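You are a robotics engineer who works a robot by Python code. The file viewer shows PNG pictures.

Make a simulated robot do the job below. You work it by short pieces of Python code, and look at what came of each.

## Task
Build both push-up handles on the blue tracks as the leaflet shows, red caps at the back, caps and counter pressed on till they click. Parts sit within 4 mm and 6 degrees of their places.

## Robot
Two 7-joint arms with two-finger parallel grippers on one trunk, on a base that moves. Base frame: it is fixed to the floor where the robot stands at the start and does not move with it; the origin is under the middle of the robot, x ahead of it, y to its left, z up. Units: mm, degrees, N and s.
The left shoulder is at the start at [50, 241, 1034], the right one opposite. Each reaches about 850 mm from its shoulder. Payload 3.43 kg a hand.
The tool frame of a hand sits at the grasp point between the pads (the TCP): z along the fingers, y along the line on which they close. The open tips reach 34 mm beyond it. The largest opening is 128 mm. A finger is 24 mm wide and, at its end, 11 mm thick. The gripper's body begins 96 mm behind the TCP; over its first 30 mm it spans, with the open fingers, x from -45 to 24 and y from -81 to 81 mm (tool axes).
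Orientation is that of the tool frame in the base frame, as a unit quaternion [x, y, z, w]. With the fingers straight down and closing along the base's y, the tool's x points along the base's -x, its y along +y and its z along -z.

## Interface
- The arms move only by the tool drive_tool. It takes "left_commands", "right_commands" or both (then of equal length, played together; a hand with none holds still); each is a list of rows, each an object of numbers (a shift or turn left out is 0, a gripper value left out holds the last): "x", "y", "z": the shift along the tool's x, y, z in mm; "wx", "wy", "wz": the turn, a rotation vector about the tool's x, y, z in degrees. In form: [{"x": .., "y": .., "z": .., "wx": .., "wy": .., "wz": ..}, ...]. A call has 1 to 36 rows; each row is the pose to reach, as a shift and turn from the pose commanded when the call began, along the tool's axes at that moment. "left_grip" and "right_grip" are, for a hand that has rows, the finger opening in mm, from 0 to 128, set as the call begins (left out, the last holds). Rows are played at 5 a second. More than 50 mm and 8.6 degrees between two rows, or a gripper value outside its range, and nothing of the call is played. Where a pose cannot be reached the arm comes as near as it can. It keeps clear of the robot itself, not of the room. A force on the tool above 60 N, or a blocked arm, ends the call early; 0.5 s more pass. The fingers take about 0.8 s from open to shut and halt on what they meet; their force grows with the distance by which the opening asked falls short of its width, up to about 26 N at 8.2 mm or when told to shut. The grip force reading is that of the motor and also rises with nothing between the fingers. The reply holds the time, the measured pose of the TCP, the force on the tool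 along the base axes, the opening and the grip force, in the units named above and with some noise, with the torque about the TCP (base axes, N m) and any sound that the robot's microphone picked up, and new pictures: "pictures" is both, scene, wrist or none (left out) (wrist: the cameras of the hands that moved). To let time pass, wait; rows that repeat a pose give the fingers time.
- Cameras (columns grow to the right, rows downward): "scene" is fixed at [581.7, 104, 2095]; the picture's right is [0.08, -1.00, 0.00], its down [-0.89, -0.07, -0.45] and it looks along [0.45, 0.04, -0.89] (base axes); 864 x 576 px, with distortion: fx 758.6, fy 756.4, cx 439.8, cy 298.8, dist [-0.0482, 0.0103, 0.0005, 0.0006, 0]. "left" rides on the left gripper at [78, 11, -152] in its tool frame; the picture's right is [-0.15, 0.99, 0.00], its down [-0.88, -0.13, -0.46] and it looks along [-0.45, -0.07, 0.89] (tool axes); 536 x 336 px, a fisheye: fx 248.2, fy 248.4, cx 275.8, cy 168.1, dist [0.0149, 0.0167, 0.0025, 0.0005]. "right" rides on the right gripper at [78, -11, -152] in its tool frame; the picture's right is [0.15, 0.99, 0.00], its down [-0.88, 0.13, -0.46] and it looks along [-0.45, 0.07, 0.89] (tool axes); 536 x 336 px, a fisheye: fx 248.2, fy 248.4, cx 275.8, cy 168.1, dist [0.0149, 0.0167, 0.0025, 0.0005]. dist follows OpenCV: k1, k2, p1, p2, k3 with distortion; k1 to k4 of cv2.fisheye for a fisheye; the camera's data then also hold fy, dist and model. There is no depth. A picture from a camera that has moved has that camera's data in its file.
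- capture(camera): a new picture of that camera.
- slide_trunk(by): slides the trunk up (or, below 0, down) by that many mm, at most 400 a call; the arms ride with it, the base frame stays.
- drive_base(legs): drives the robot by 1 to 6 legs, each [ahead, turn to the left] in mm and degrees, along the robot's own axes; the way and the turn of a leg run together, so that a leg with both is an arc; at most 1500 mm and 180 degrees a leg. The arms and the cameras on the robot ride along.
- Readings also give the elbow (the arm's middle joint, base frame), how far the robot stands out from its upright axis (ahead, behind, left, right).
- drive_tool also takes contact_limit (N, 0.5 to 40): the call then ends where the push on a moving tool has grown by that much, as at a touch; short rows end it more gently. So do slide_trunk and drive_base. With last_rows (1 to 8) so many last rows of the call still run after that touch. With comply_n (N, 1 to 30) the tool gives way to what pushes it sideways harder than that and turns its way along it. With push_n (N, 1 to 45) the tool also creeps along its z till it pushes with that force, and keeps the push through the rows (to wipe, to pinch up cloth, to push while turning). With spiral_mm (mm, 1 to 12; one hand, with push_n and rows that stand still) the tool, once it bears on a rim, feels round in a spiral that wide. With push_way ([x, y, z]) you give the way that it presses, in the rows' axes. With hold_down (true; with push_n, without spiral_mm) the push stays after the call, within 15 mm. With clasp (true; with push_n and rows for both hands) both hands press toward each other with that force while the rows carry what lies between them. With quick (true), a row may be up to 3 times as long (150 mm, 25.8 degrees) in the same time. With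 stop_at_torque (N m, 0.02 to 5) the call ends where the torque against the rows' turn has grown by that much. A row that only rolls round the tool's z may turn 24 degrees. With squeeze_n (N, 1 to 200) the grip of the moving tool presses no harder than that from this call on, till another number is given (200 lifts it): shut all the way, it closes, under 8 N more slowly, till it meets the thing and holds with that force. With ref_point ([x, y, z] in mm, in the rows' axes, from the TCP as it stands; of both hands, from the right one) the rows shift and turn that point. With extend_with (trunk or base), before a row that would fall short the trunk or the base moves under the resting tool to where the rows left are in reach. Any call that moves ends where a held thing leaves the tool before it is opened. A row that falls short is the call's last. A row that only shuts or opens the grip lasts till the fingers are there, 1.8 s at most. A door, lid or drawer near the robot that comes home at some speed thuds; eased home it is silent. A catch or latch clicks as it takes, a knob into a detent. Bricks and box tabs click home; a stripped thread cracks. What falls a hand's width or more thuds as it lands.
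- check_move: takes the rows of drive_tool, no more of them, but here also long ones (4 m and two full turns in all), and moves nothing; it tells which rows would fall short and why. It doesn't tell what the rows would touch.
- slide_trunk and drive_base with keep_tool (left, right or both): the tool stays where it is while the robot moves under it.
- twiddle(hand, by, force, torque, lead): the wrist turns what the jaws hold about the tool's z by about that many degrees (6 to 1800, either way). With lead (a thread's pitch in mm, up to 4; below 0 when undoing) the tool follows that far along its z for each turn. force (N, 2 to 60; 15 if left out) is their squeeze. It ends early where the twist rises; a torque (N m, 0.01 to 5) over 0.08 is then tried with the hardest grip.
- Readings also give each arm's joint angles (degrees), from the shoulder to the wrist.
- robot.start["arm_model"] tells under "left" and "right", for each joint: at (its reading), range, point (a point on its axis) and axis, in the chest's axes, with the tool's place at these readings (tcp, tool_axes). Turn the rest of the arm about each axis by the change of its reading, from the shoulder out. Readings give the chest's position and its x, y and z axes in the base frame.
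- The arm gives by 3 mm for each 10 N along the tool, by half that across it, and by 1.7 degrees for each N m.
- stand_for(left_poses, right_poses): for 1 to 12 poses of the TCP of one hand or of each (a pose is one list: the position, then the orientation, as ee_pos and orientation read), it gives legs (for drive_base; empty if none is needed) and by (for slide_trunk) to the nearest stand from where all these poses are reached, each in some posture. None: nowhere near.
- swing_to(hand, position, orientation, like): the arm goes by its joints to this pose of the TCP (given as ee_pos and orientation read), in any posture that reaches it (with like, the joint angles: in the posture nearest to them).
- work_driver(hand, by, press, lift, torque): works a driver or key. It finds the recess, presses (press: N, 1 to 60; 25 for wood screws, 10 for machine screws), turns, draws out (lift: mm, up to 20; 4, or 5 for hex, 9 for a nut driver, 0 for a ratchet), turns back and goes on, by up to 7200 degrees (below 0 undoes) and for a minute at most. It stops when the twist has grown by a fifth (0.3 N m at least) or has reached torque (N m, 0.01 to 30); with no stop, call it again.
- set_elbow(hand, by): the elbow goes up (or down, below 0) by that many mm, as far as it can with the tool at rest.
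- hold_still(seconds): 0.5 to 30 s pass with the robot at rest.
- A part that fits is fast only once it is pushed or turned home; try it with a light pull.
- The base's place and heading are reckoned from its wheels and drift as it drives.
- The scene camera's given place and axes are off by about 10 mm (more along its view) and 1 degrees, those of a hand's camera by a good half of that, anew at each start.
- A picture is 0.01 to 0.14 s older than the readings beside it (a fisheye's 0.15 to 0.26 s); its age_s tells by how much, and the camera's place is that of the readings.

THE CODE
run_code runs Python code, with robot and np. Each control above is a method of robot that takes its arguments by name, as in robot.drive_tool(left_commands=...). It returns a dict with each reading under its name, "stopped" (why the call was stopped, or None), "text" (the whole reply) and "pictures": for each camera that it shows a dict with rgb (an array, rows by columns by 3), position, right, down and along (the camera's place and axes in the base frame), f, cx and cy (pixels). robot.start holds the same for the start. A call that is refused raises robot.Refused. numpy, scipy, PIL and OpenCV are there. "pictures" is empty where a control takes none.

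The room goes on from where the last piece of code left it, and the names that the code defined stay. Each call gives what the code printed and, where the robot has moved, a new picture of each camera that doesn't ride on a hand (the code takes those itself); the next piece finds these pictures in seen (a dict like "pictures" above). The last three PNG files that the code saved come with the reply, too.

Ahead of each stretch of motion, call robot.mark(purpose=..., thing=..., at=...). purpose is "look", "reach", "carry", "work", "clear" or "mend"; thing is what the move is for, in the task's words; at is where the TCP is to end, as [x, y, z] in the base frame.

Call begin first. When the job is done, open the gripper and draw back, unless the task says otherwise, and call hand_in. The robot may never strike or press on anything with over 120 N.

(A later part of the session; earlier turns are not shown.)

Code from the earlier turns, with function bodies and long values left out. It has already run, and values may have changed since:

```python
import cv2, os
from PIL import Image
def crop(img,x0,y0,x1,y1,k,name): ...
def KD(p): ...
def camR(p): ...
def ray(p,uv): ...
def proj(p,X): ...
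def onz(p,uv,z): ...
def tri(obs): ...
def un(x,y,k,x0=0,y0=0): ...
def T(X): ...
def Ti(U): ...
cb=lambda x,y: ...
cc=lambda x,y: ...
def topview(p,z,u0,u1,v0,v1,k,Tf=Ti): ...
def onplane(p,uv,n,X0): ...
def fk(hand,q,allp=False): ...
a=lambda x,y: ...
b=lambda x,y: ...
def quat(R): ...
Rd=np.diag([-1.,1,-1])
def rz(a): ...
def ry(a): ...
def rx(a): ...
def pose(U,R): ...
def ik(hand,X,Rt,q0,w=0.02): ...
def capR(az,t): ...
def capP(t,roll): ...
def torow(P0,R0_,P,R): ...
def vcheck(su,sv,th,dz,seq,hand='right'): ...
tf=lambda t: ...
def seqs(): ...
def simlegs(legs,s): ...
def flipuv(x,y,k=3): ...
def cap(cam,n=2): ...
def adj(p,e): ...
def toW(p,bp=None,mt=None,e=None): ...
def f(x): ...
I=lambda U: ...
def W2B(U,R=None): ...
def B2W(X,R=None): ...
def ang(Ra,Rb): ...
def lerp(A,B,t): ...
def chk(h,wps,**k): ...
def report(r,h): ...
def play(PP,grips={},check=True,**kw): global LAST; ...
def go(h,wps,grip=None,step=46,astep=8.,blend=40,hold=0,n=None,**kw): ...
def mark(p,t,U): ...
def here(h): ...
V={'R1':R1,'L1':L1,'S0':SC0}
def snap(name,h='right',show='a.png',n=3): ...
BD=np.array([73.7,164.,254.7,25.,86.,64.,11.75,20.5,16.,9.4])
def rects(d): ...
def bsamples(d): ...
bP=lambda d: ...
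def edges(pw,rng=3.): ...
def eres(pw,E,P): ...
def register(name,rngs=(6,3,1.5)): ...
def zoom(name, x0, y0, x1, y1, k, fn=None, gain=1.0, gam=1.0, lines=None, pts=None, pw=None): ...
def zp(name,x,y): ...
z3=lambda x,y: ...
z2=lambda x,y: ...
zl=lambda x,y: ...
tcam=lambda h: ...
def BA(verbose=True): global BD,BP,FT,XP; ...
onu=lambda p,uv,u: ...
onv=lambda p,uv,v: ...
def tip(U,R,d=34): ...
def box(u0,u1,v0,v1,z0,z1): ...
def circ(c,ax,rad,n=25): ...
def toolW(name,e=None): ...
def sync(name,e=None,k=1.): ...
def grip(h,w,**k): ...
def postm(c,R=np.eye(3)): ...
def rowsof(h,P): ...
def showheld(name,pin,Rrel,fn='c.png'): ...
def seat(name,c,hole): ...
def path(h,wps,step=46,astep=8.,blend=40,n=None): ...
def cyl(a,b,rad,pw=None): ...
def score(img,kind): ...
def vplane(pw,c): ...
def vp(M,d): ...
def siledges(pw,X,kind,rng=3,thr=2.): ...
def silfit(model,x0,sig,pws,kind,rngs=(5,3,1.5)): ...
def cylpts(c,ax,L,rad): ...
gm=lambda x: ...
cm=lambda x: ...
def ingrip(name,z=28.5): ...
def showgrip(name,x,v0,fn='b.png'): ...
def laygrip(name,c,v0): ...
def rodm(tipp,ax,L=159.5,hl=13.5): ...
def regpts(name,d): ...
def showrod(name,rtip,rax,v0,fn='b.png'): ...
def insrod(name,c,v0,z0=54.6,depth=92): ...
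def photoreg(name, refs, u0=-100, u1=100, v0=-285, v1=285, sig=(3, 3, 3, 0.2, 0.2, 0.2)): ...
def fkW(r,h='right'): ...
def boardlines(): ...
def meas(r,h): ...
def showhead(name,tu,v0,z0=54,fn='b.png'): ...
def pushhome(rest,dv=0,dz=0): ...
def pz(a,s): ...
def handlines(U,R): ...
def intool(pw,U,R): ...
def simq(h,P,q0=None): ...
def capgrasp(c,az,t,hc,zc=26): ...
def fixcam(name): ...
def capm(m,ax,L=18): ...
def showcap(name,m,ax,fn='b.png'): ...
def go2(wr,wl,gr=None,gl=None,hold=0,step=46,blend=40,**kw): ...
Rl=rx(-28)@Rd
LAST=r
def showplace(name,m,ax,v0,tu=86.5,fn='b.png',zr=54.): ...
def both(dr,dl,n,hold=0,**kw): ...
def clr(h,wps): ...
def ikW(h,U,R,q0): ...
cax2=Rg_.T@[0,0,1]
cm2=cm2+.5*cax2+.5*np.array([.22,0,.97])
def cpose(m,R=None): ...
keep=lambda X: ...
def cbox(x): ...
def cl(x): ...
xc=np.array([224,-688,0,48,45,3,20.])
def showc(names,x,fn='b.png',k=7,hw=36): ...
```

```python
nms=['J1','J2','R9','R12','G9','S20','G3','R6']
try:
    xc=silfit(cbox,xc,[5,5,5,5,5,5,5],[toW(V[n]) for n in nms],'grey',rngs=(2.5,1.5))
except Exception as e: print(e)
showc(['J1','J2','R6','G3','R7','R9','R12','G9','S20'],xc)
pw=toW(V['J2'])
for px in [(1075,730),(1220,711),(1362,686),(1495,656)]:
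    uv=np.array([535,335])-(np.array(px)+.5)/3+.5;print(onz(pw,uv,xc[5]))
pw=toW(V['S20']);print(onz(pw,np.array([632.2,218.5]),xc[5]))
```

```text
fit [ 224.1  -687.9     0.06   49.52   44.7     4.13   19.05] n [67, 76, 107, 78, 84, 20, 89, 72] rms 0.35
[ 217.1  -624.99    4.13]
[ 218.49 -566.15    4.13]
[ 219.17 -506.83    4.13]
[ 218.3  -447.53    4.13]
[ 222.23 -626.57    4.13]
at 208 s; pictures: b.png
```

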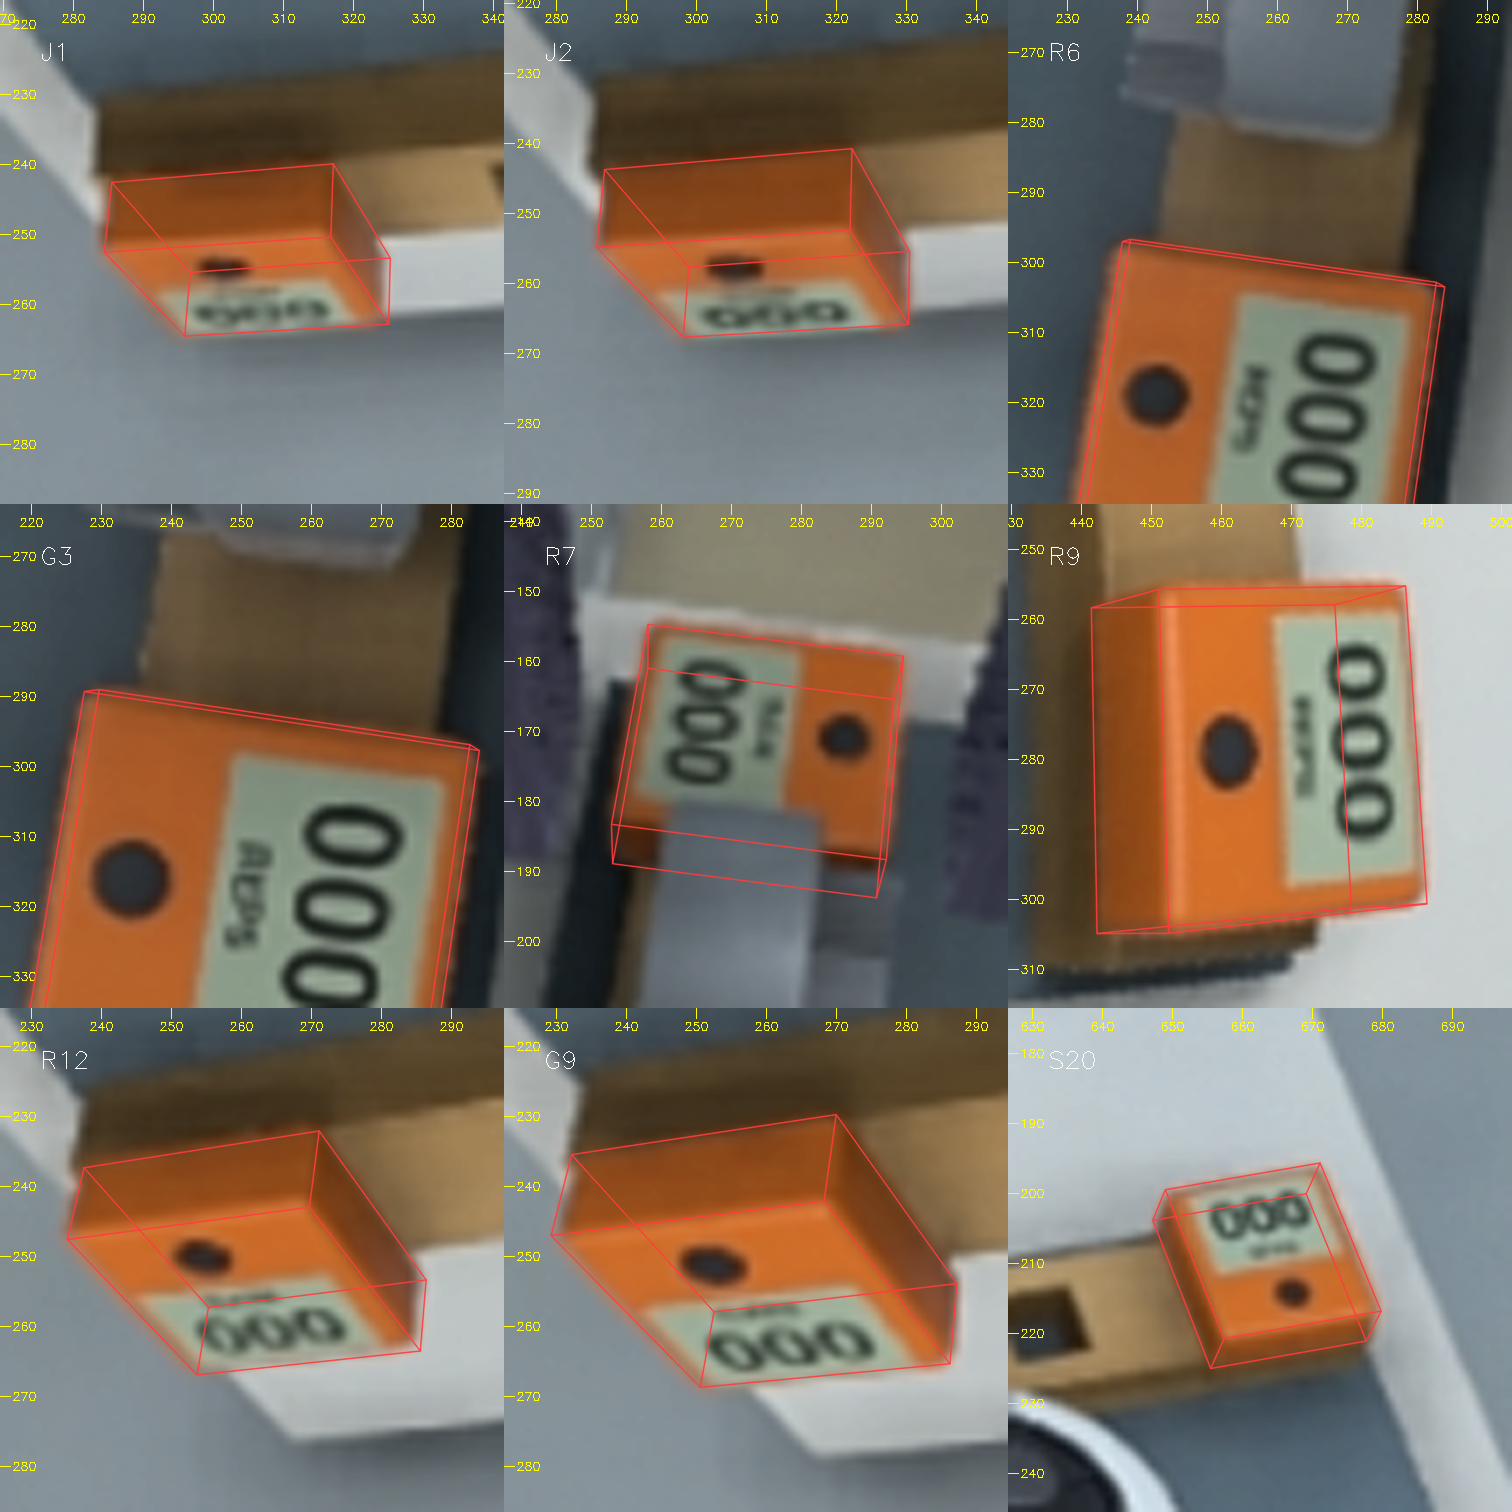

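```python
Rk=capR(0,75)
GK=tip([226,-687.9,8.5],Rk);PK=(GK[0]-38*Rk[:,2],Rk)
U,R=here('right')
wr=[(U+[4,-32,56],R),([100,-150,140],capP(5,18)),([195,-640,115],Rk),PK]
SK=tip([22,0,7],Rk)
print(chk('right',wr+[GK,(GK[0]+[0,0,50],Rk),([120,-400,150],Rk),([30,-120,150],Rk),(SK[0]+[0,0,70],Rk),SK]))
clr('right',wr)
Ul,_=here('left')
wl=[(Ul+[-30,5,10],Rl),([-165,255,170],Rl)]
print(chk('left',wl));clr('left',wl)
```

```text
right hand would fall short: row 3, 4, 5, 6, 7 (row 3: joint 7 at its end (1 is at the shoulder); short by 44.0 mm and 2.0 degrees; another posture of the arm reaches the last pose; with extend_with the robot looks for a place from which the rows are in reach)
[101. 139.  93.] [  72.    8.  -54.   47.   81.  -81. -125.  -15. -221.  255.] leaf 35.0 Hv 95.0 zmin 46.9
[103. 118. 122.] [  72.   12.  -53.   54.   82.  -85. -122.   -6. -242.  260.] leaf 49.0 Hv 74.0 zmin 75.7
[103.  76. 135.] [  71.   20.  -53.   65.   82.  -88. -117.    4. -281.  256.] leaf 59.0 Hv 34.0 zmin 88.7
[103.  31. 136.] [  69.   27.  -52.   74.   83.  -90. -114.    7. -321.  250.] leaf 66.0 Hv -8.0 zmin 90.2
[102. -14. 137.] [  67.   34.  -51.   82.   84.  -93. -113.    6. -359.  248.] leaf 73.0 Hv -50.0 zmin 91.8
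[101. -59. 138.] [  65.   40.  -50.   89.   85.  -94. -112.    2. -396.  249.] leaf 80.0 Hv -91.0 zmin 93.5
[ 101. -104.  139.] [  63.   47.  -48.   94.   87.  -96. -112.   -6. -432.  253.] leaf 87.0 Hv -133.0 zmin 95.3
[ 102. -148.  139.] [  61.   54.  -47.   98.   88.  -97. -114.  -18. -467.  260.] leaf 92.0 Hv -174.0 zmin 96.5
[ 108. -193.  138.] [  59.   61.  -45.  101.   89.  -96. -117.  -33. -499.  269.] leaf 93.0 Hv -215.0 zmin 95.8
[ 117. -237.  136.] [  57.   67.  -44.  102.   90.  -95. -122.  -51. -528.  280.] leaf 91.0 Hv -255.0 zmin 94.5
[ 125. -281.  133.] [  54.   74.  -43.  102.   91.  -93. -127.  -70. -554.  294.] leaf 89.0 Hv -296.0 zmin 93.0
[ 134. -325.  131.] [  51.   80.  -43.  102.   92.  -90. -133.  -90. -576.  311.] leaf 87.0 Hv -336.0 zmin 91.1
[ 142. -369.  129.] [  49.   86.  -43.  100.   93.  -86. -139. -110. -593.  329.] leaf 85.0 Hv -376.0 zmin 89.2
[ 151. -413.  127.] [  47.   91.  -45.   98.   95.  -82. -145. -128. -605.  348.] leaf 83.0 Hv -416.0 zmin 87.4
[ 160. -457.  124.] [  45.   96.  -47.   95.   96.  -79. -152. -144. -613.  363.] leaf 80.0 Hv -456.0 zmin 85.7
[ 168. -501.  122.] [  45.   99.  -49.   91.   98.  -75. -158. -155. -617.  375.] leaf 78.0 Hv -496.0 zmin 84.0
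[ 177. -545.  120.] [  44.  101.  -52.   86.   99.  -72. -165. -162. -620.  382.] leaf 76.0 Hv -535.0 zmin 82.3
[ 185. -589.  118.] [  44.  102.  -54.   80.  100.  -69. -172. -165. -621.  384.] leaf 73.0 Hv -574.0 zmin 80.8
[ 194. -633.  112.] [  44.  101.  -56.   72.  102.  -67. -179. -163. -620.  381.] leaf 68.0 Hv -613.0 zmin 75.8
[ 201. -662.   98.] [  44.   99.  -58.   65.  103.  -66. -185. -154. -617.  372.] leaf 57.0 Hv -641.0 zmin 62.1
[ 205. -678.   86.] [  44.   97.  -59.   59.  104.  -65. -189. -146. -614.  362.] leaf 47.0 Hv -656.0 zmin 50.0
[ 207. -685.   80.] [  44.   95.  -59.   56.  105.  -65. -191. -142. -612.  357.] leaf 42.0 Hv -664.0 zmin 44.0
[ 207. -688.   78.] [  44.   95.  -59.   55.  105.  -65. -192. -140. -611.  355.] leaf 41.0 Hv -667.0 zmin 42.1
every row is in reach
[-117.  172.   78.] [  80.   43.  -85.   92.  109.  -79.   17. -404.  370.  300.] leaf 427.0 Hv 273.0 zmin 33.7
[-136.  189.   98.] [  81.   47.  -84.   95.  111.  -81.   17. -426.  379.  309.] leaf 453.0 Hv 290.0 zmin 53.4
[-148.  215.  127.] [  84.   51.  -83.   94.  113.  -86.   15. -443.  385.  321.] leaf 478.0 Hv 317.0 zmin 82.4
[-157.  235.  148.] [  86.   53.  -82.   93.  115.  -89.   13. -453.  387.  330.] leaf 496.0 Hv 337.0 zmin 103.7
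[-162.  247.  161.] [  87.   54.  -81.   92.  116.  -91.   12. -459.  389.  335.] leaf 507.0 Hv 349.0 zmin 116.8
[-164.  253.  168.] [  88.   54.  -81.   92.  117.  -93.   11. -461.  389.  337.] leaf 513.0 Hv 355.0 zmin 123.4
[-165.  255.  170.] [  88.   54.  -81.   91.  117.  -93.   11. -462.  389.  338.] leaf 514.0 Hv 357.0 zmin 125.4
at 208 s; pictures: scene
```

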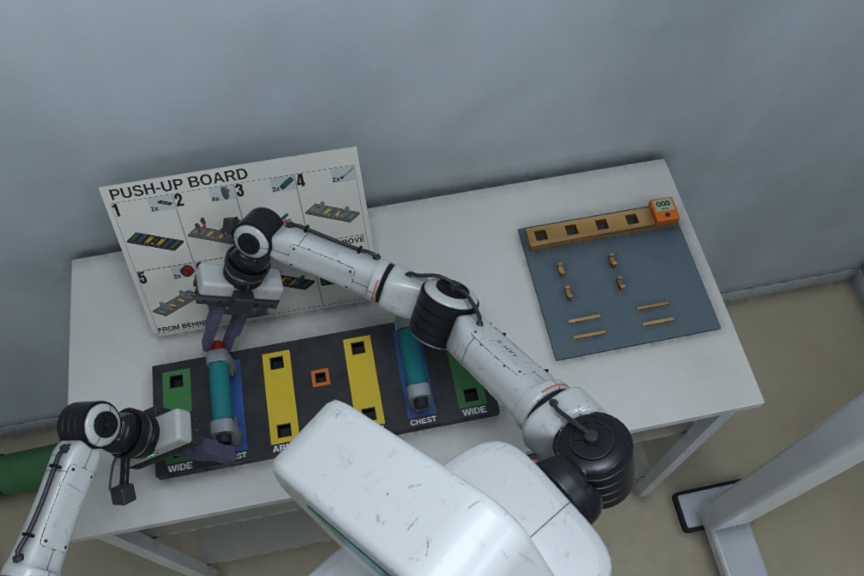

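```python
Rk=tf(15)
GK=tip([226,-687.9,8.5],Rk);PK=(GK[0]-36*Rk[:,2],Rk)
U,R=here('right')
wr=[(U+[4,-32,56],R),([100,-150,140],rx(18)@ry(4)@rz(180-55)@Rd),([150,-420,130],rx(8)@ry(-6)@rz(180-118)@Rd),([197,-660,108],ry(-14)@rz(6)@Rd),PK]
SK=tip([22,0,7],Rk)
print(chk('right',wr+[GK,(GK[0]+[0,0,50],Rk),([120,-400,150],Rk),([30,-120,150],Rk),(SK[0]+[0,0,70],Rk),SK]))
clr('right',wr)
```

```text
every row is in reach
[101. 139.  94.] [  72.    8.  -54.   47.   81.  -81. -125.  -15. -221.  255.] leaf 35.0 Hv 94.0 zmin 47.1
[103. 118. 123.] [  72.   12.  -53.   54.   82.  -85. -121.   -6. -242.  260.] leaf 49.0 Hv 72.0 zmin 76.4
[103.  80. 135.] [  70.   20.  -52.   65.   82.  -87. -109.    3. -281.  254.] leaf 59.0 Hv 23.0 zmin 88.5
[103.  44. 136.] [  68.   26.  -51.   74.   82.  -89.  -99.    6. -315.  247.] leaf 67.0 Hv -23.0 zmin 89.9
[102.   8. 136.] [  66.   31.  -50.   81.   82.  -90.  -90.    6. -346.  244.] leaf 77.0 Hv -69.0 zmin 91.5
[102. -28. 137.] [  65.   36.  -49.   87.   82.  -92.  -82.    3. -376.  243.] leaf 84.0 Hv -113.0 zmin 93.3
[101. -63. 138.] [  63.   42.  -48.   92.   83.  -94.  -74.   -1. -404.  245.] leaf 93.0 Hv -154.0 zmin 95.2
[101. -99. 139.] [  62.   47.  -46.   96.   84.  -95.  -67.   -8. -431.  248.] leaf 102.0 Hv -193.0 zmin 97.3
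[ 101. -135.  140.] [  60.   52.  -45.   99.   86.  -97.  -60.  -16. -457.  253.] leaf 113.0 Hv -232.0 zmin 99.3
[ 104. -169.  139.] [  58.   57.  -44.  101.   87.  -96.  -55.  -27. -484.  259.] leaf 122.0 Hv -271.0 zmin 99.9
[ 110. -203.  138.] [  56.   62.  -42.  103.   88.  -95.  -50.  -41. -510.  267.] leaf 130.0 Hv -309.0 zmin 99.3
[ 116. -236.  137.] [  53.   68.  -41.  104.   89.  -93.  -46.  -56. -534.  277.] leaf 139.0 Hv -345.0 zmin 98.5
[ 122. -269.  136.] [  51.   73.  -40.  105.   90.  -91.  -42.  -71. -554.  290.] leaf 148.0 Hv -380.0 zmin 97.8
[ 128. -302.  134.] [  49.   78.  -39.  104.   91.  -89.  -38.  -87. -572.  304.] leaf 158.0 Hv -412.0 zmin 97.0
[ 134. -335.  133.] [  47.   83.  -39.  103.   93.  -87.  -35. -102. -586.  319.] leaf 168.0 Hv -443.0 zmin 96.1
[ 140. -369.  132.] [  45.   88.  -40.  102.   94.  -85.  -32. -116. -597.  334.] leaf 177.0 Hv -467.0 zmin 95.2
[ 147. -402.  131.] [  44.   91.  -41.  100.   95.  -83.  -29. -127. -604.  347.] leaf 186.0 Hv -490.0 zmin 94.1
[ 153. -436.  128.] [  43.   95.  -43.   97.   97.  -80.  -26. -139. -610.  361.] leaf 193.0 Hv -514.0 zmin 92.0
[ 160. -470.  125.] [  42.   98.  -45.   94.   99.  -76.  -24. -151. -615.  374.] leaf 199.0 Hv -538.0 zmin 88.9
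[ 166. -504.  122.] [  41.  101.  -48.   91.  100.  -73.  -22. -159. -618.  383.] leaf 202.0 Hv -560.0 zmin 85.6
[ 173. -538.  119.] [  41.  102.  -50.   86.  102.  -70.  -19. -163. -619.  388.] leaf 203.0 Hv -582.0 zmin 82.4
[ 180. -572.  116.] [  40.  103.  -52.   82.  103.  -68.  -17. -165. -620.  390.] leaf 204.0 Hv -602.0 zmin 79.3
[ 186. -606.  113.] [  40.  102.  -53.   76.  104.  -67.  -15. -164. -619.  388.] leaf 203.0 Hv -622.0 zmin 76.2
[ 193. -640.  109.] [  39.  101.  -53.   69.  104.  -67.  -12. -159. -618.  383.] leaf 201.0 Hv -641.0 zmin 72.7
[ 199. -665.  100.] [  39.   99.  -54.   63.  105.  -66.  -11. -151. -616.  374.] leaf 193.0 Hv -656.0 zmin 63.2
[ 205. -679.   86.] [  39.   97.  -55.   58.  105.  -65.  -12. -144. -613.  364.] leaf 183.0 Hv -666.0 zmin 49.7
[ 207. -686.   78.] [  39.   95.  -55.   56.  106.  -65.  -12. -140. -611.  359.] leaf 178.0 Hv -670.0 zmin 42.4
[ 208. -688.   76.] [  39.   95.  -55.   55.  106.  -64.  -12. -139. -610.  357.] leaf 176.0 Hv -672.0 zmin 40.2
at 208 s; pictures: scene
```

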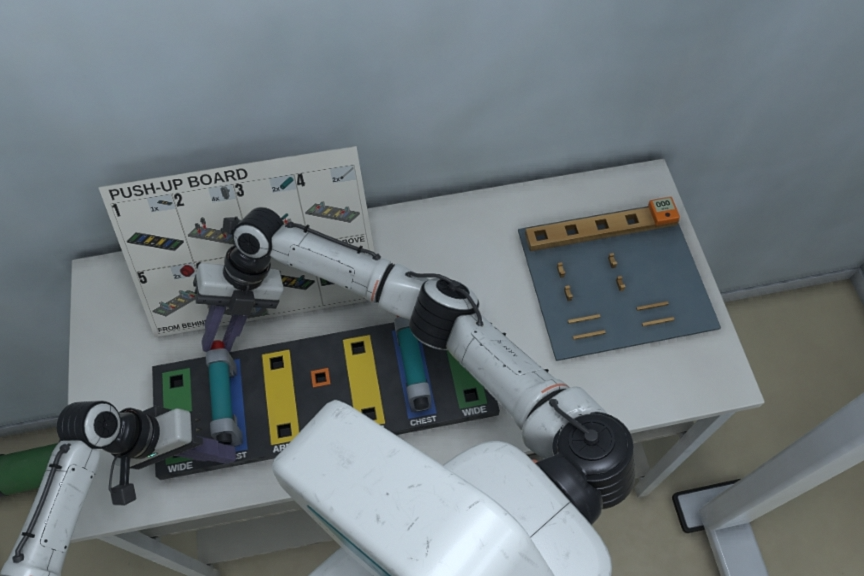

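```python
mark('clear','red cap',wr[0][0])
grip('right',38)
mark('reach','counter',GK[0])
Pr=path('right',wr);Pl=path('left',wl,n=10);Pl+=[Pl[-1]]*(len(Pr)+1-len(Pl));Pr+=[Pr[-1]]
r=play({'right':Pr,'left':Pl},{'right':62,'left':60})
snap('K1','right',show='a.png',n=5)
snap('L11','left',show='c.png',n=5)
xc[5]=2.5;xc[6]=19.5
showc(['K1'],xc,k=8,hw=45)
```

```text
right t 209.1 stop: None | pos [101.5 147.7  77.7] F [-0.1 -0.3  0.2] M [ 0.01 -0.01  0.  ] w 37.8 gf 0.1
   q [71.4, 5.7, -54.7, 42.6, 80.3, -79.5, -127.5] elbow [ -20. -210.  254.] chest [639.8, 79.3, 1207.0]
    ["right joints allow a turn about the tool's z of: [300.0, -40.0]"]
   rows 1 dev [ 1.8 -0.6 -0.2] [-0.04  0.06  0.09]
right t 215.0 stop: None | pos [ 207.4 -688.7   76.3] F [-0.1  0.3  0.2] M [0.   0.01 0.  ] w 61.9 gf 0.1
   q [38.4, 95.7, -55.5, 55.7, 106.8, -63.8, -12.3] elbow [-141. -611.  358.] chest [640.3, 78.8, 1205.7]
    ["left joints allow a turn about the tool's z of: [180.0, -170.0]", "right joints allow a turn about the tool's z of: [180.0, -160.0]"]
   rows 29 dev [-0.5 -0.8  0.2] [ 0.1  -0.22 -0.05]
left t 215.0 stop: None | pos [-164.6  254.8  169.1] F [ 1.  -0.1  0.8] M [-0.02  0.01  0.  ] w 60.4 gf 0.0
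   q [87.4, 54.1, -79.7, 91.1, 116.6, -93.7, 11.3] elbow [-460.  389.  334.] chest [640.3, 78.8, 1205.7]
    ["left joints allow a turn about the tool's z of: [180.0, -170.0]", "right joints allow a turn about the tool's z of: [180.0, -160.0]"]
   rows 29 dev [ 0.4 -0.2 -0.9] [-0.18  0.33  0.07]
mount [  79.06  -10.85 -151.48] [  79.81  -11.51 -151.49]
mount [  77.98   11.95 -152.29] [  77.28   12.27 -151.91]
at 215 s; pictures: scene, a.png, c.png
```

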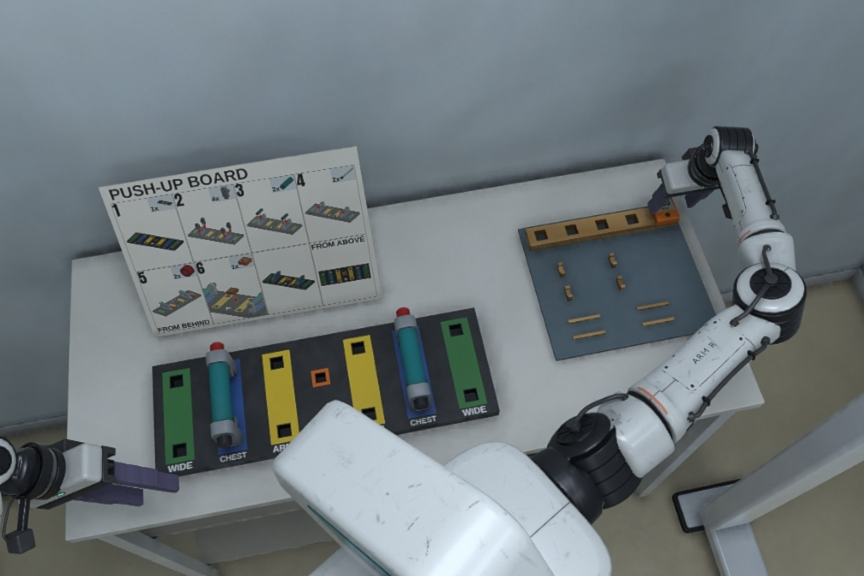

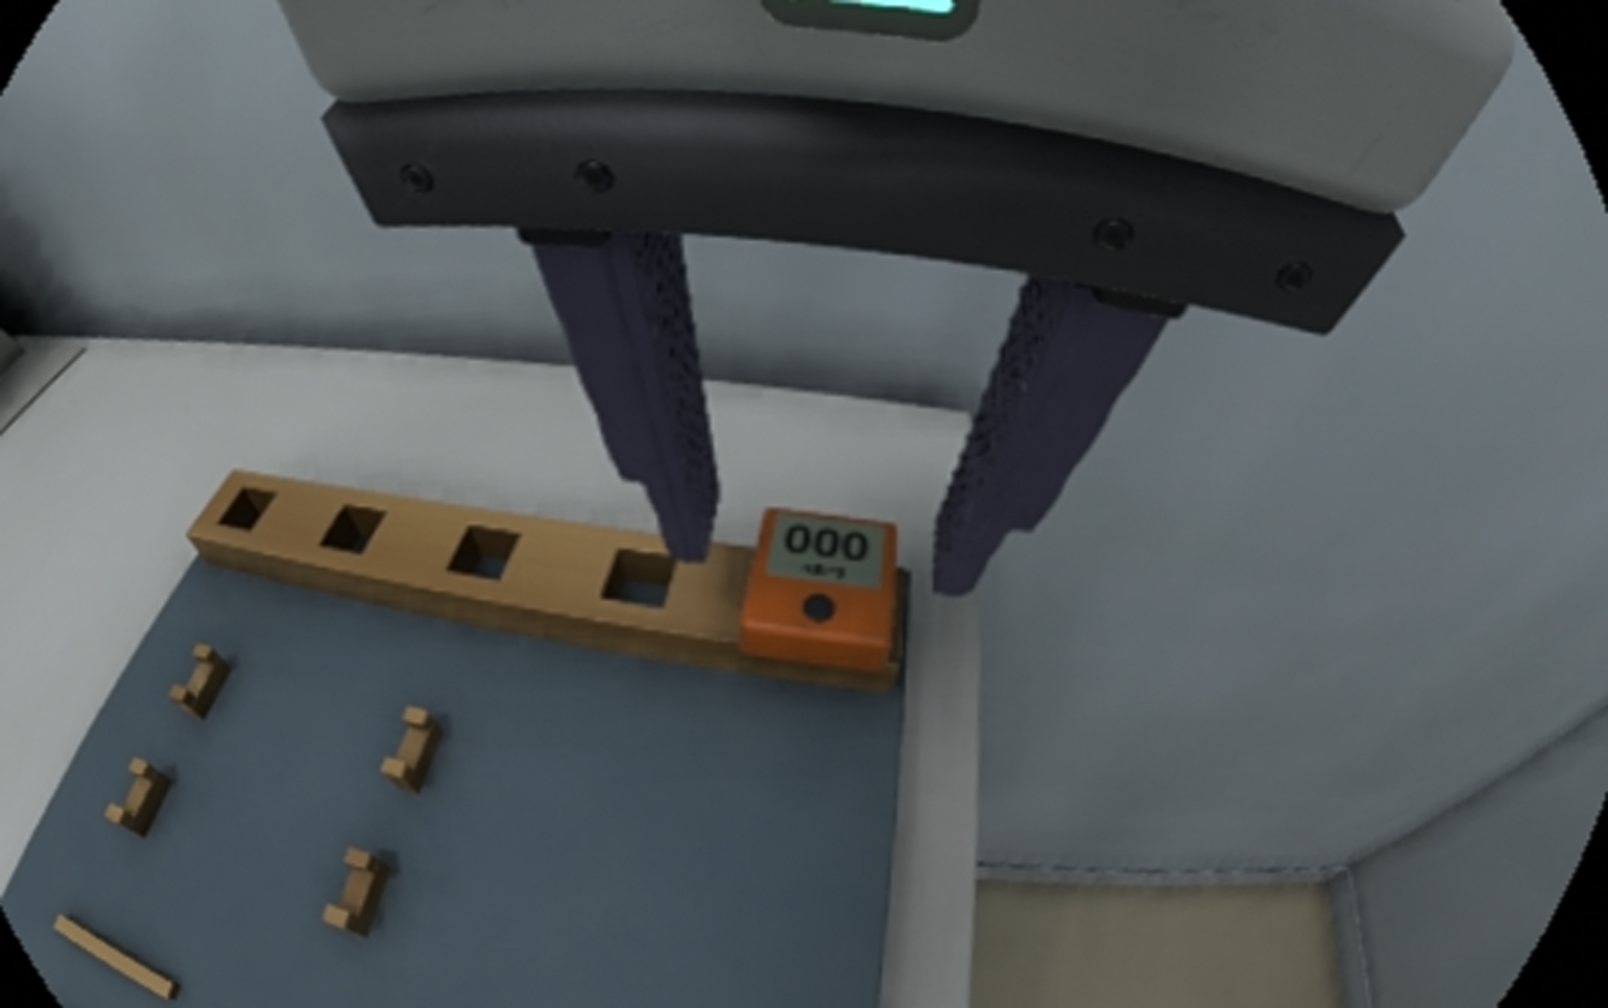

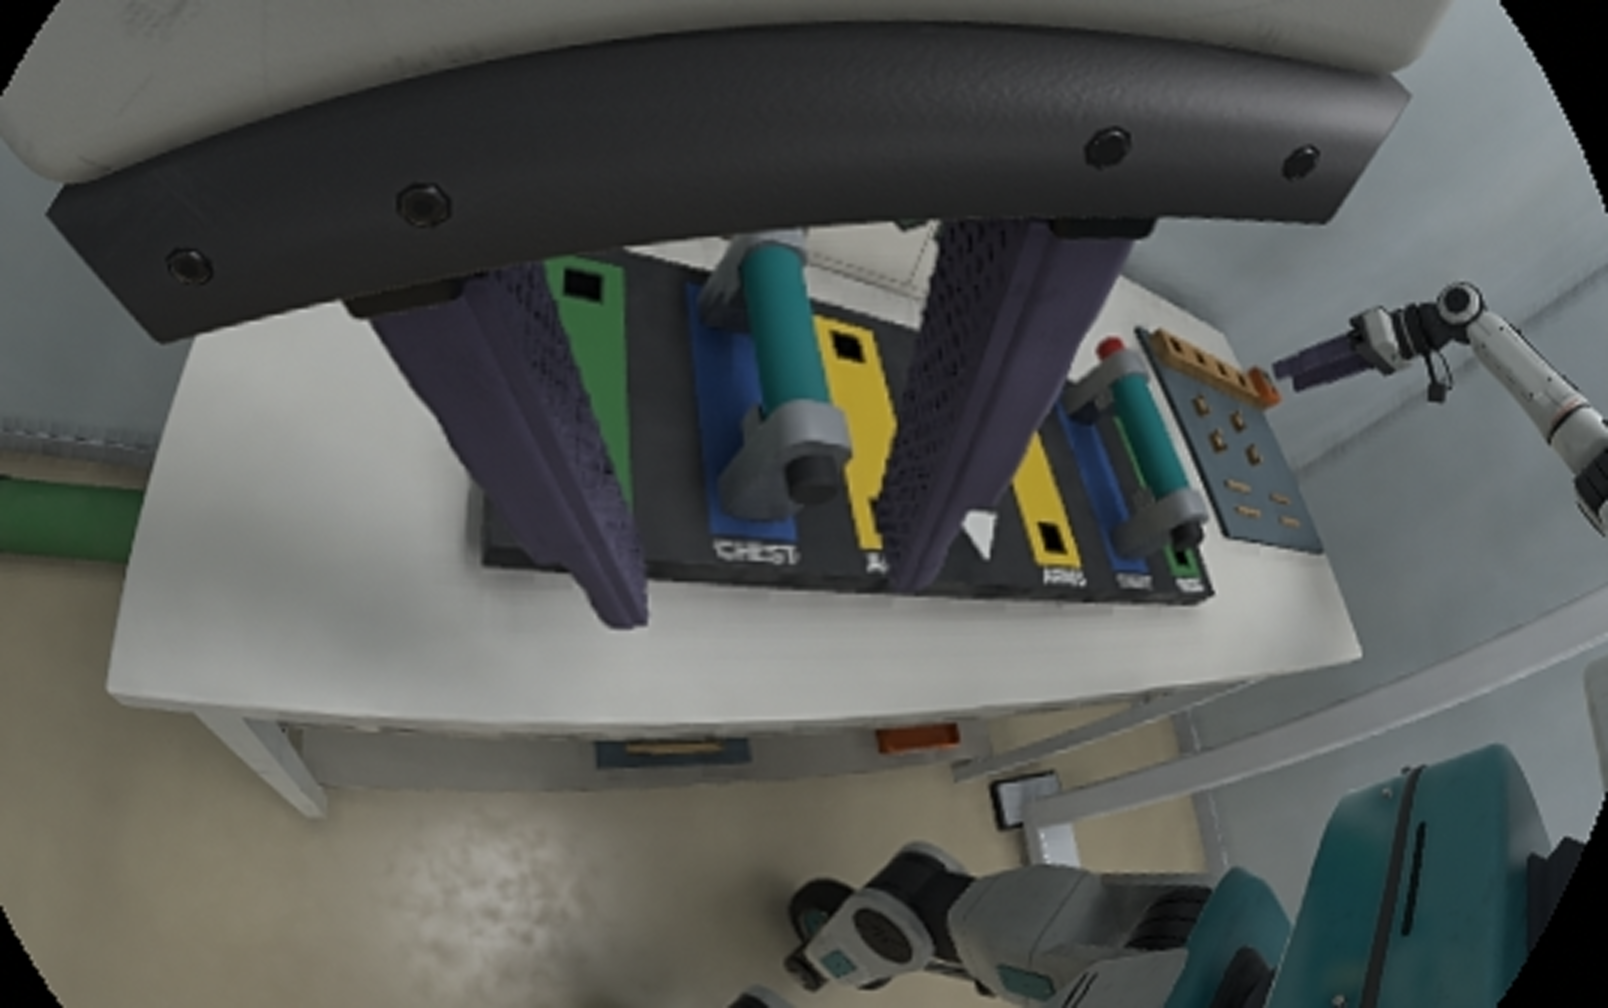

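```python
def rbox(x,rr=2.):
    # rounded box outline points
    B=cbox([x[0],x[1],x[2],x[3]-2*rr,x[4]-2*rr,x[5]+rr,x[6]-rr])
    return (B[:,None,:]+rr*SPH[None]).reshape(-1,3)
i=np.arange(120)+.5;ph=np.arccos(1-2*i/120);th=np.pi*(1+5**.5)*i;SPH=np.c_[np.cos(th)*np.sin(ph),np.sin(th)*np.sin(ph),np.cos(ph)]
xr=silfit(rbox,[224,-687.9,0,50,44.7,2,20],[5,5,5,5,5,5,5],[toW(V[n]) for n in nms+['K1']],'grey',rngs=(2.5,1.5))
xk=silfit(rbox,xr,[5,5,5,.05,.05,.05,.05],[toW(V['K1'])],'grey',rngs=(3,1.5))
A=zoom('K1',690,470,960,720,9,gain=1.4,lines=cl(xk));B=zoom('K1',690,470,960,720,9,gain=1.4)
Image.fromarray(np.hstack([A,B])).save('b.png')
print(toolW('K1')[0],here('right')[0],fkW(LAST)[0])
pw=toW(V['K1'])
for px in [(247,509),(353,529),(483,553),(639,578)]:
    uv=np.array([535,335])-(np.array(px)+.5)/3+.5;print(onz(pw,uv,1.6))
```

```text
fit [ 223.94 -688.85   -0.42   49.75   46.13    3.39   17.98] n [71, 77, 99, 80, 85, 19, 88, 72, 101] rms 0.41
fit [ 222.54 -689.56   -1.58   49.75   46.12    3.39   17.98] n [125] rms 0.33
[ 206.13 -688.46   75.29] [ 207.77 -688.09   76.17] [ 207.04 -688.81   76.34]
[ 223.15 -447.67    1.6 ]
[ 223.05 -507.72    1.6 ]
[ 222.43 -567.59    1.6 ]
[ 222.31 -627.44    1.6 ]
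at 215 s; pictures: b.png
```

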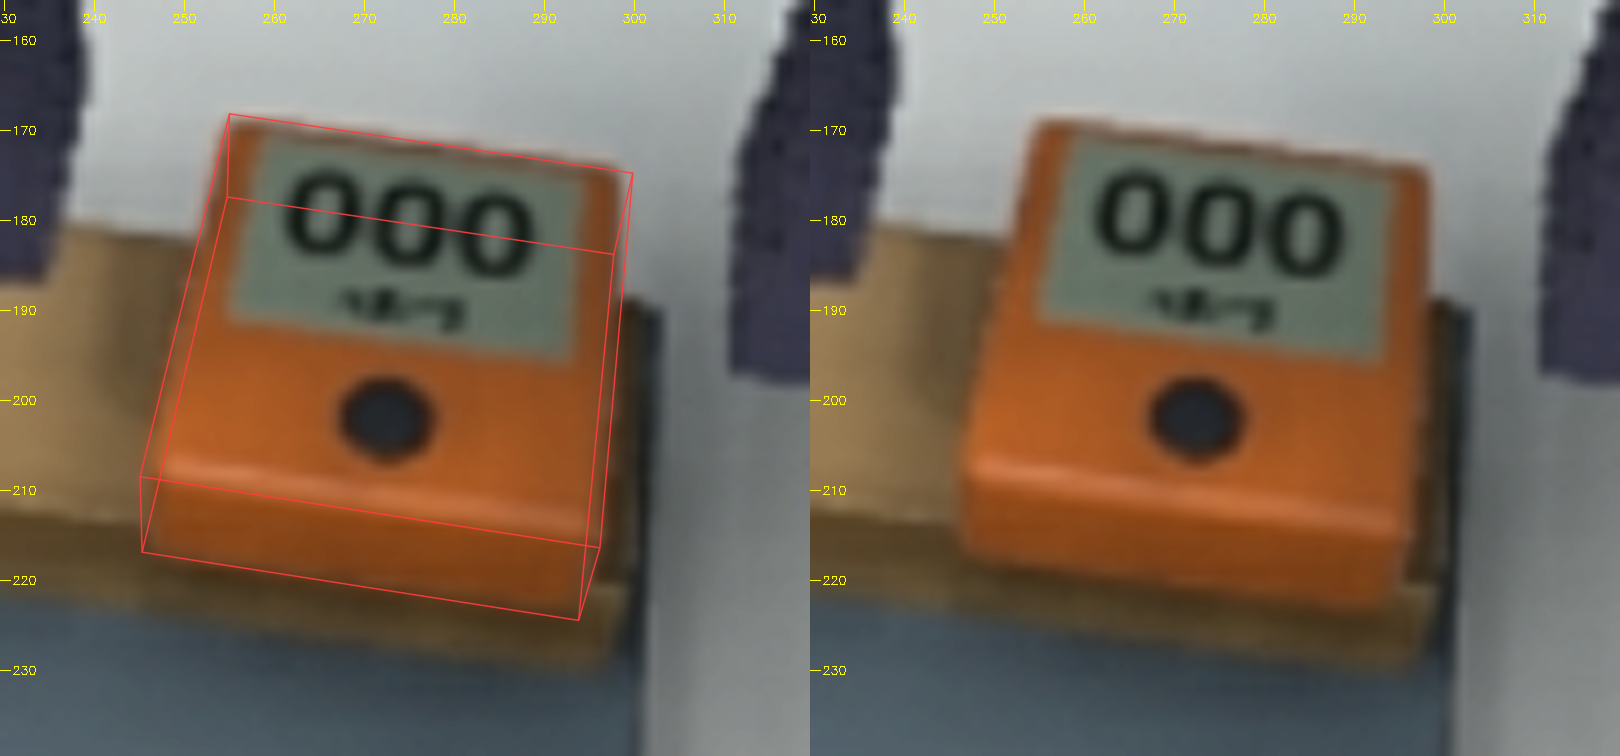

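```python
print(onz(pw,np.array([535-272.5,335-202.3]),19))
GK=tip([226,-688.6,8.6],Rk)
r=go('right',[GK],hold=1)
snap('K2','right',show='a.png',n=5)
xk=np.array([222.8,-689.1,-1,50,44,2,18.5])
A=zoom('K2',690,430,960,700,9,gain=1.4,lines=cl(xk));B=zoom('K2',690,430,960,700,9,gain=1.4)
Image.fromarray(np.hstack([A,B])).save('b.png');print(toolW('K2')[0],here('right')[0],fkW(LAST)[0])
```

```text
[ 208.27 -689.41   19.  ]
right t 216.3 stop: None | pos [ 216.6 -689.8   42.2] F [ 0.7 -0.3  0.1] M [-0.   -0.01  0.02] w 61.9 gf 0.1
   q [37.5, 90.8, -56.1, 50.5, 106.4, -61.3, -14.5] elbow [-124. -604.  336.] chest [640.3, 78.9, 1205.7]
    ["right joints allow a turn about the tool's z of: [180.0, -150.0]"]
   rows 5 dev [-0.6 -1.2  0.8] [-0.04 -0.28  0.04]
mount [  79.23   -9.53 -151.35] [  80.15  -10.49 -151.76]
[ 215.23 -688.27   41.04] [ 217.07 -688.84   41.59] [ 216.63 -689.7    42.03]
at 216 s; pictures: scene, a.png, b.png
```

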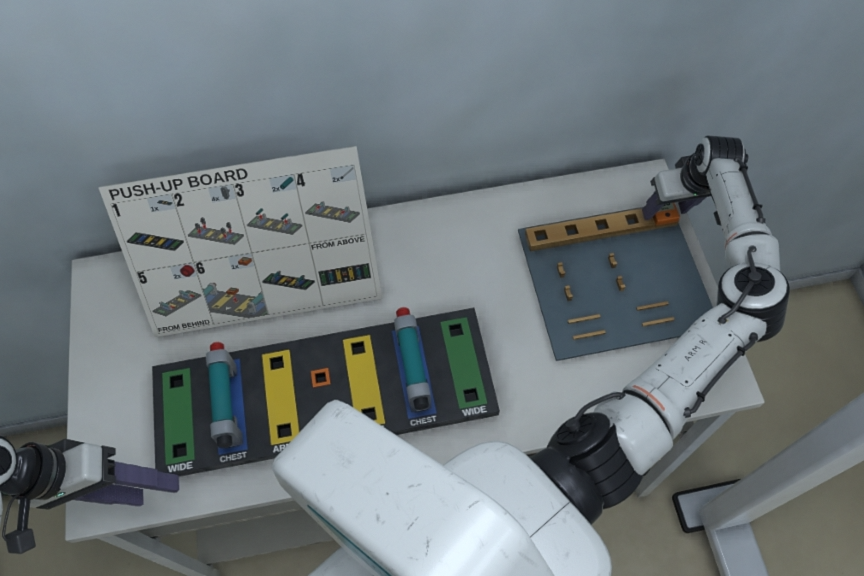

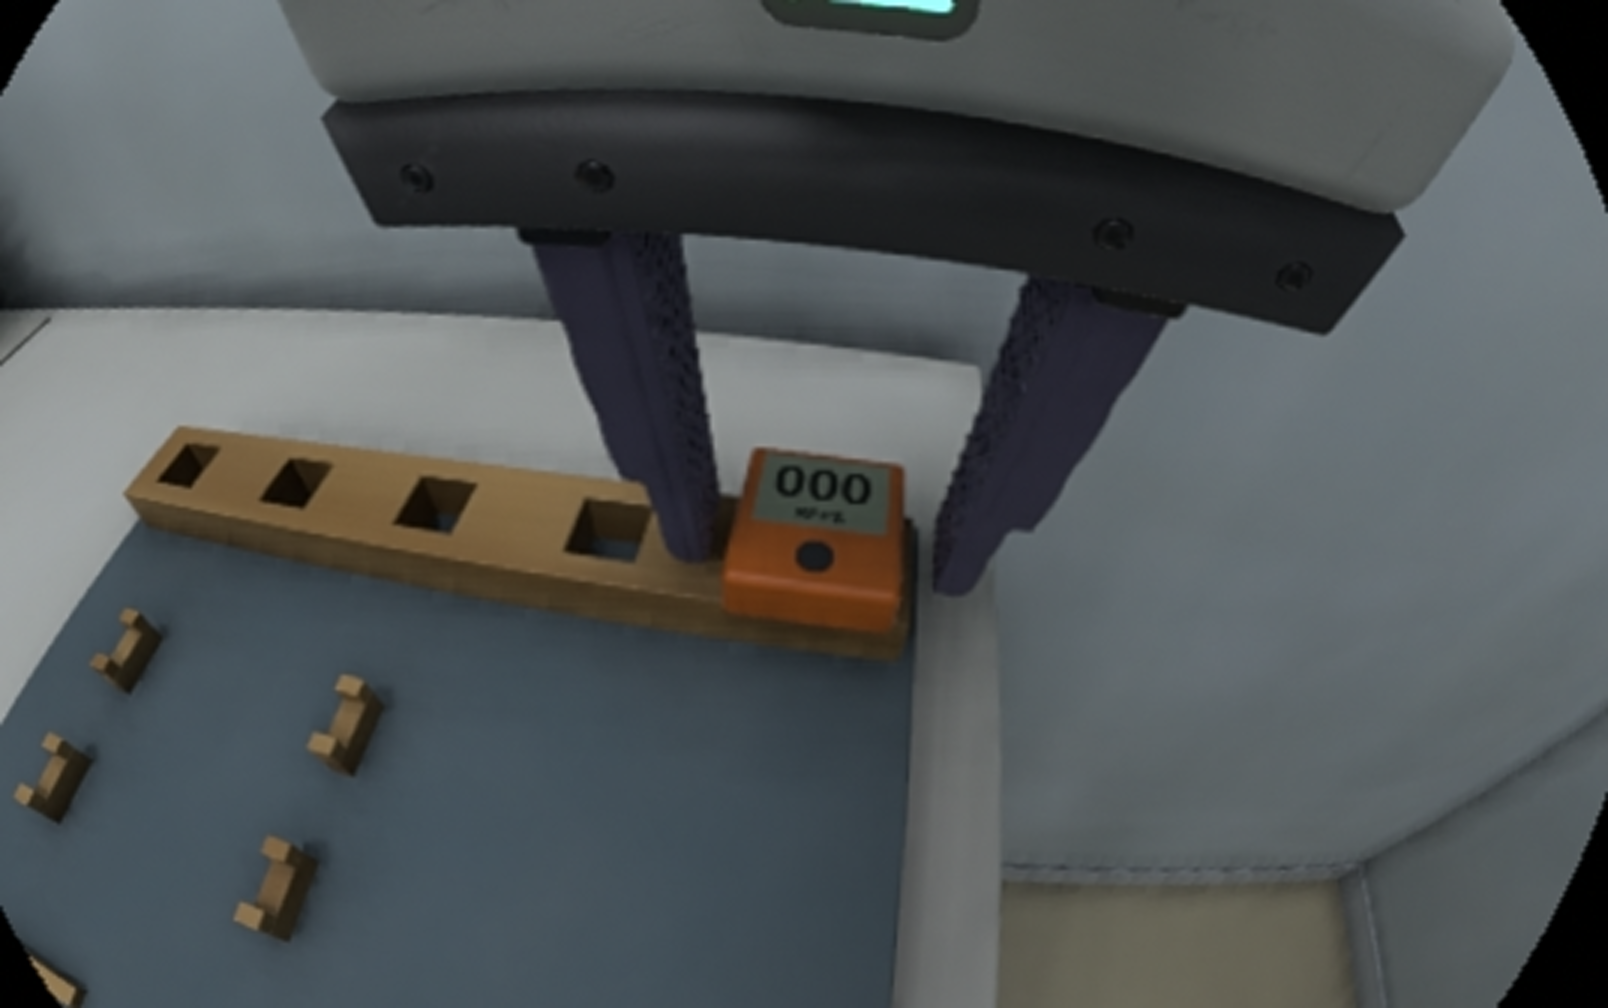

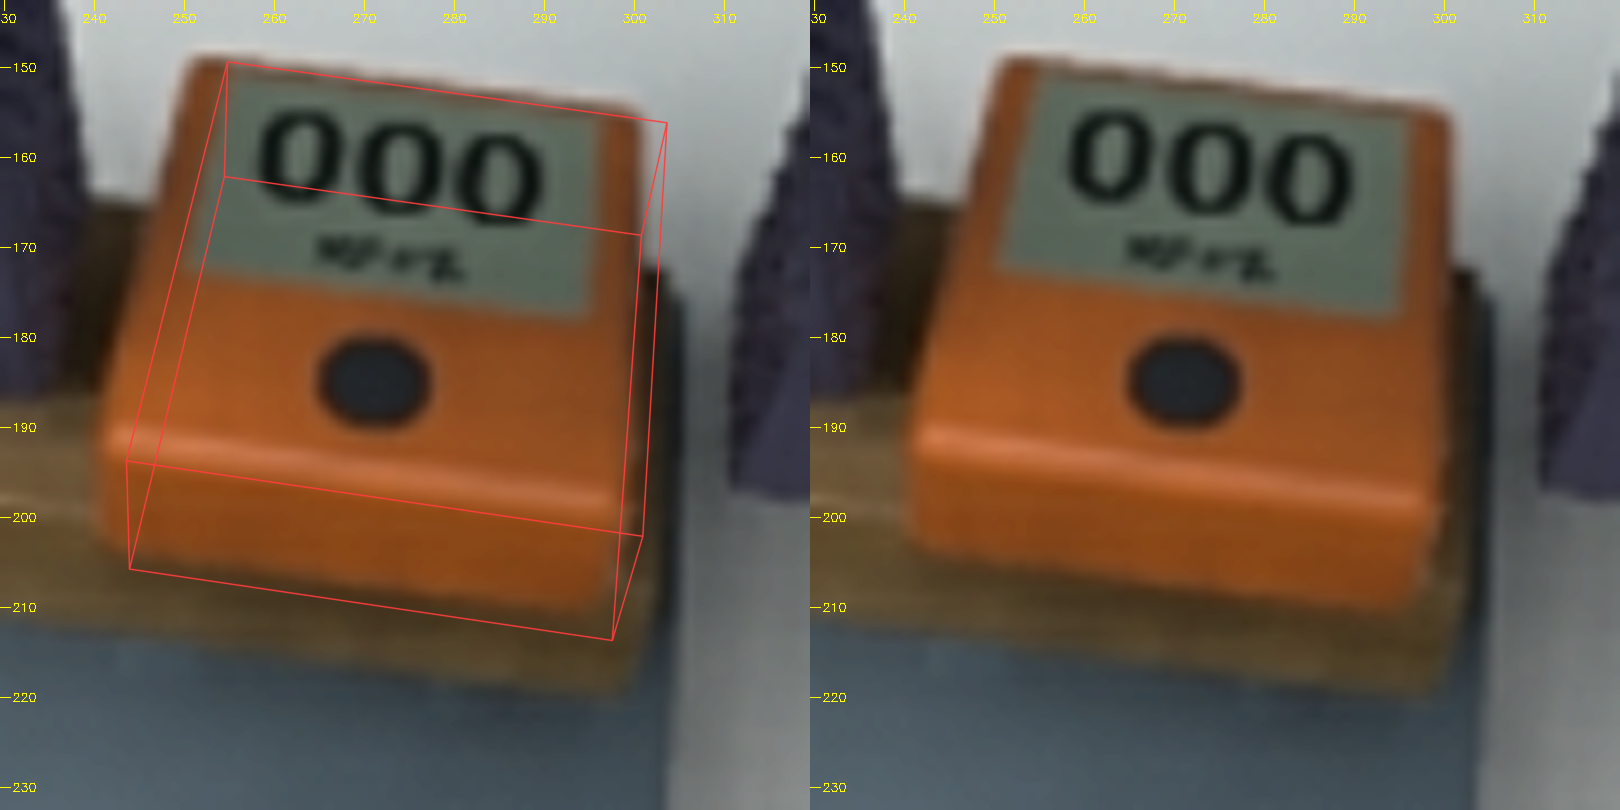

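```python
U,R=here('right')
r=play({'right':[W2B(U+[0,1.4,0],R)]},{'right':0},check=False)
snap('K3','right',show=None,n=7)
print(toolW('K3')[0],here('right')[0],fkW(LAST)[0])
xk=np.array([223.6,-687.5,0,50,44,2,18.5])
A=zoom('K3',690,430,960,700,9,gain=1.4,lines=cl(xk));B=zoom('K3',690,430,960,700,9,gain=1.4)
Image.fromarray(np.hstack([A,B])).save('b.png')
```

```text
right t 217.6 stop: None | pos [ 216.5 -688.8   41.6] F [ 0.7  0.4 -0.8] M [-0.01 -0.02  0.  ] w 44.9 gf 24.7
   q [37.5, 90.9, -56.2, 50.9, 106.2, -61.2, -14.0] elbow [-126. -604.  338.] chest [640.4, 78.9, 1205.7]
    ["right joints allow a turn about the tool's z of: [180.0, -150.0]"]
   rows 1 dev [-0.6 -1.4  0. ] [-0.13 -0.2  -0.07]
mount [  79.93   -9.79 -152.16] [  80.78  -10.57 -152.1 ]
[ 214.11 -687.16   40.94] [ 216.96 -687.72   41.6 ] [ 216.53 -688.85   41.81]
at 218 s; pictures: scene, b.png
```

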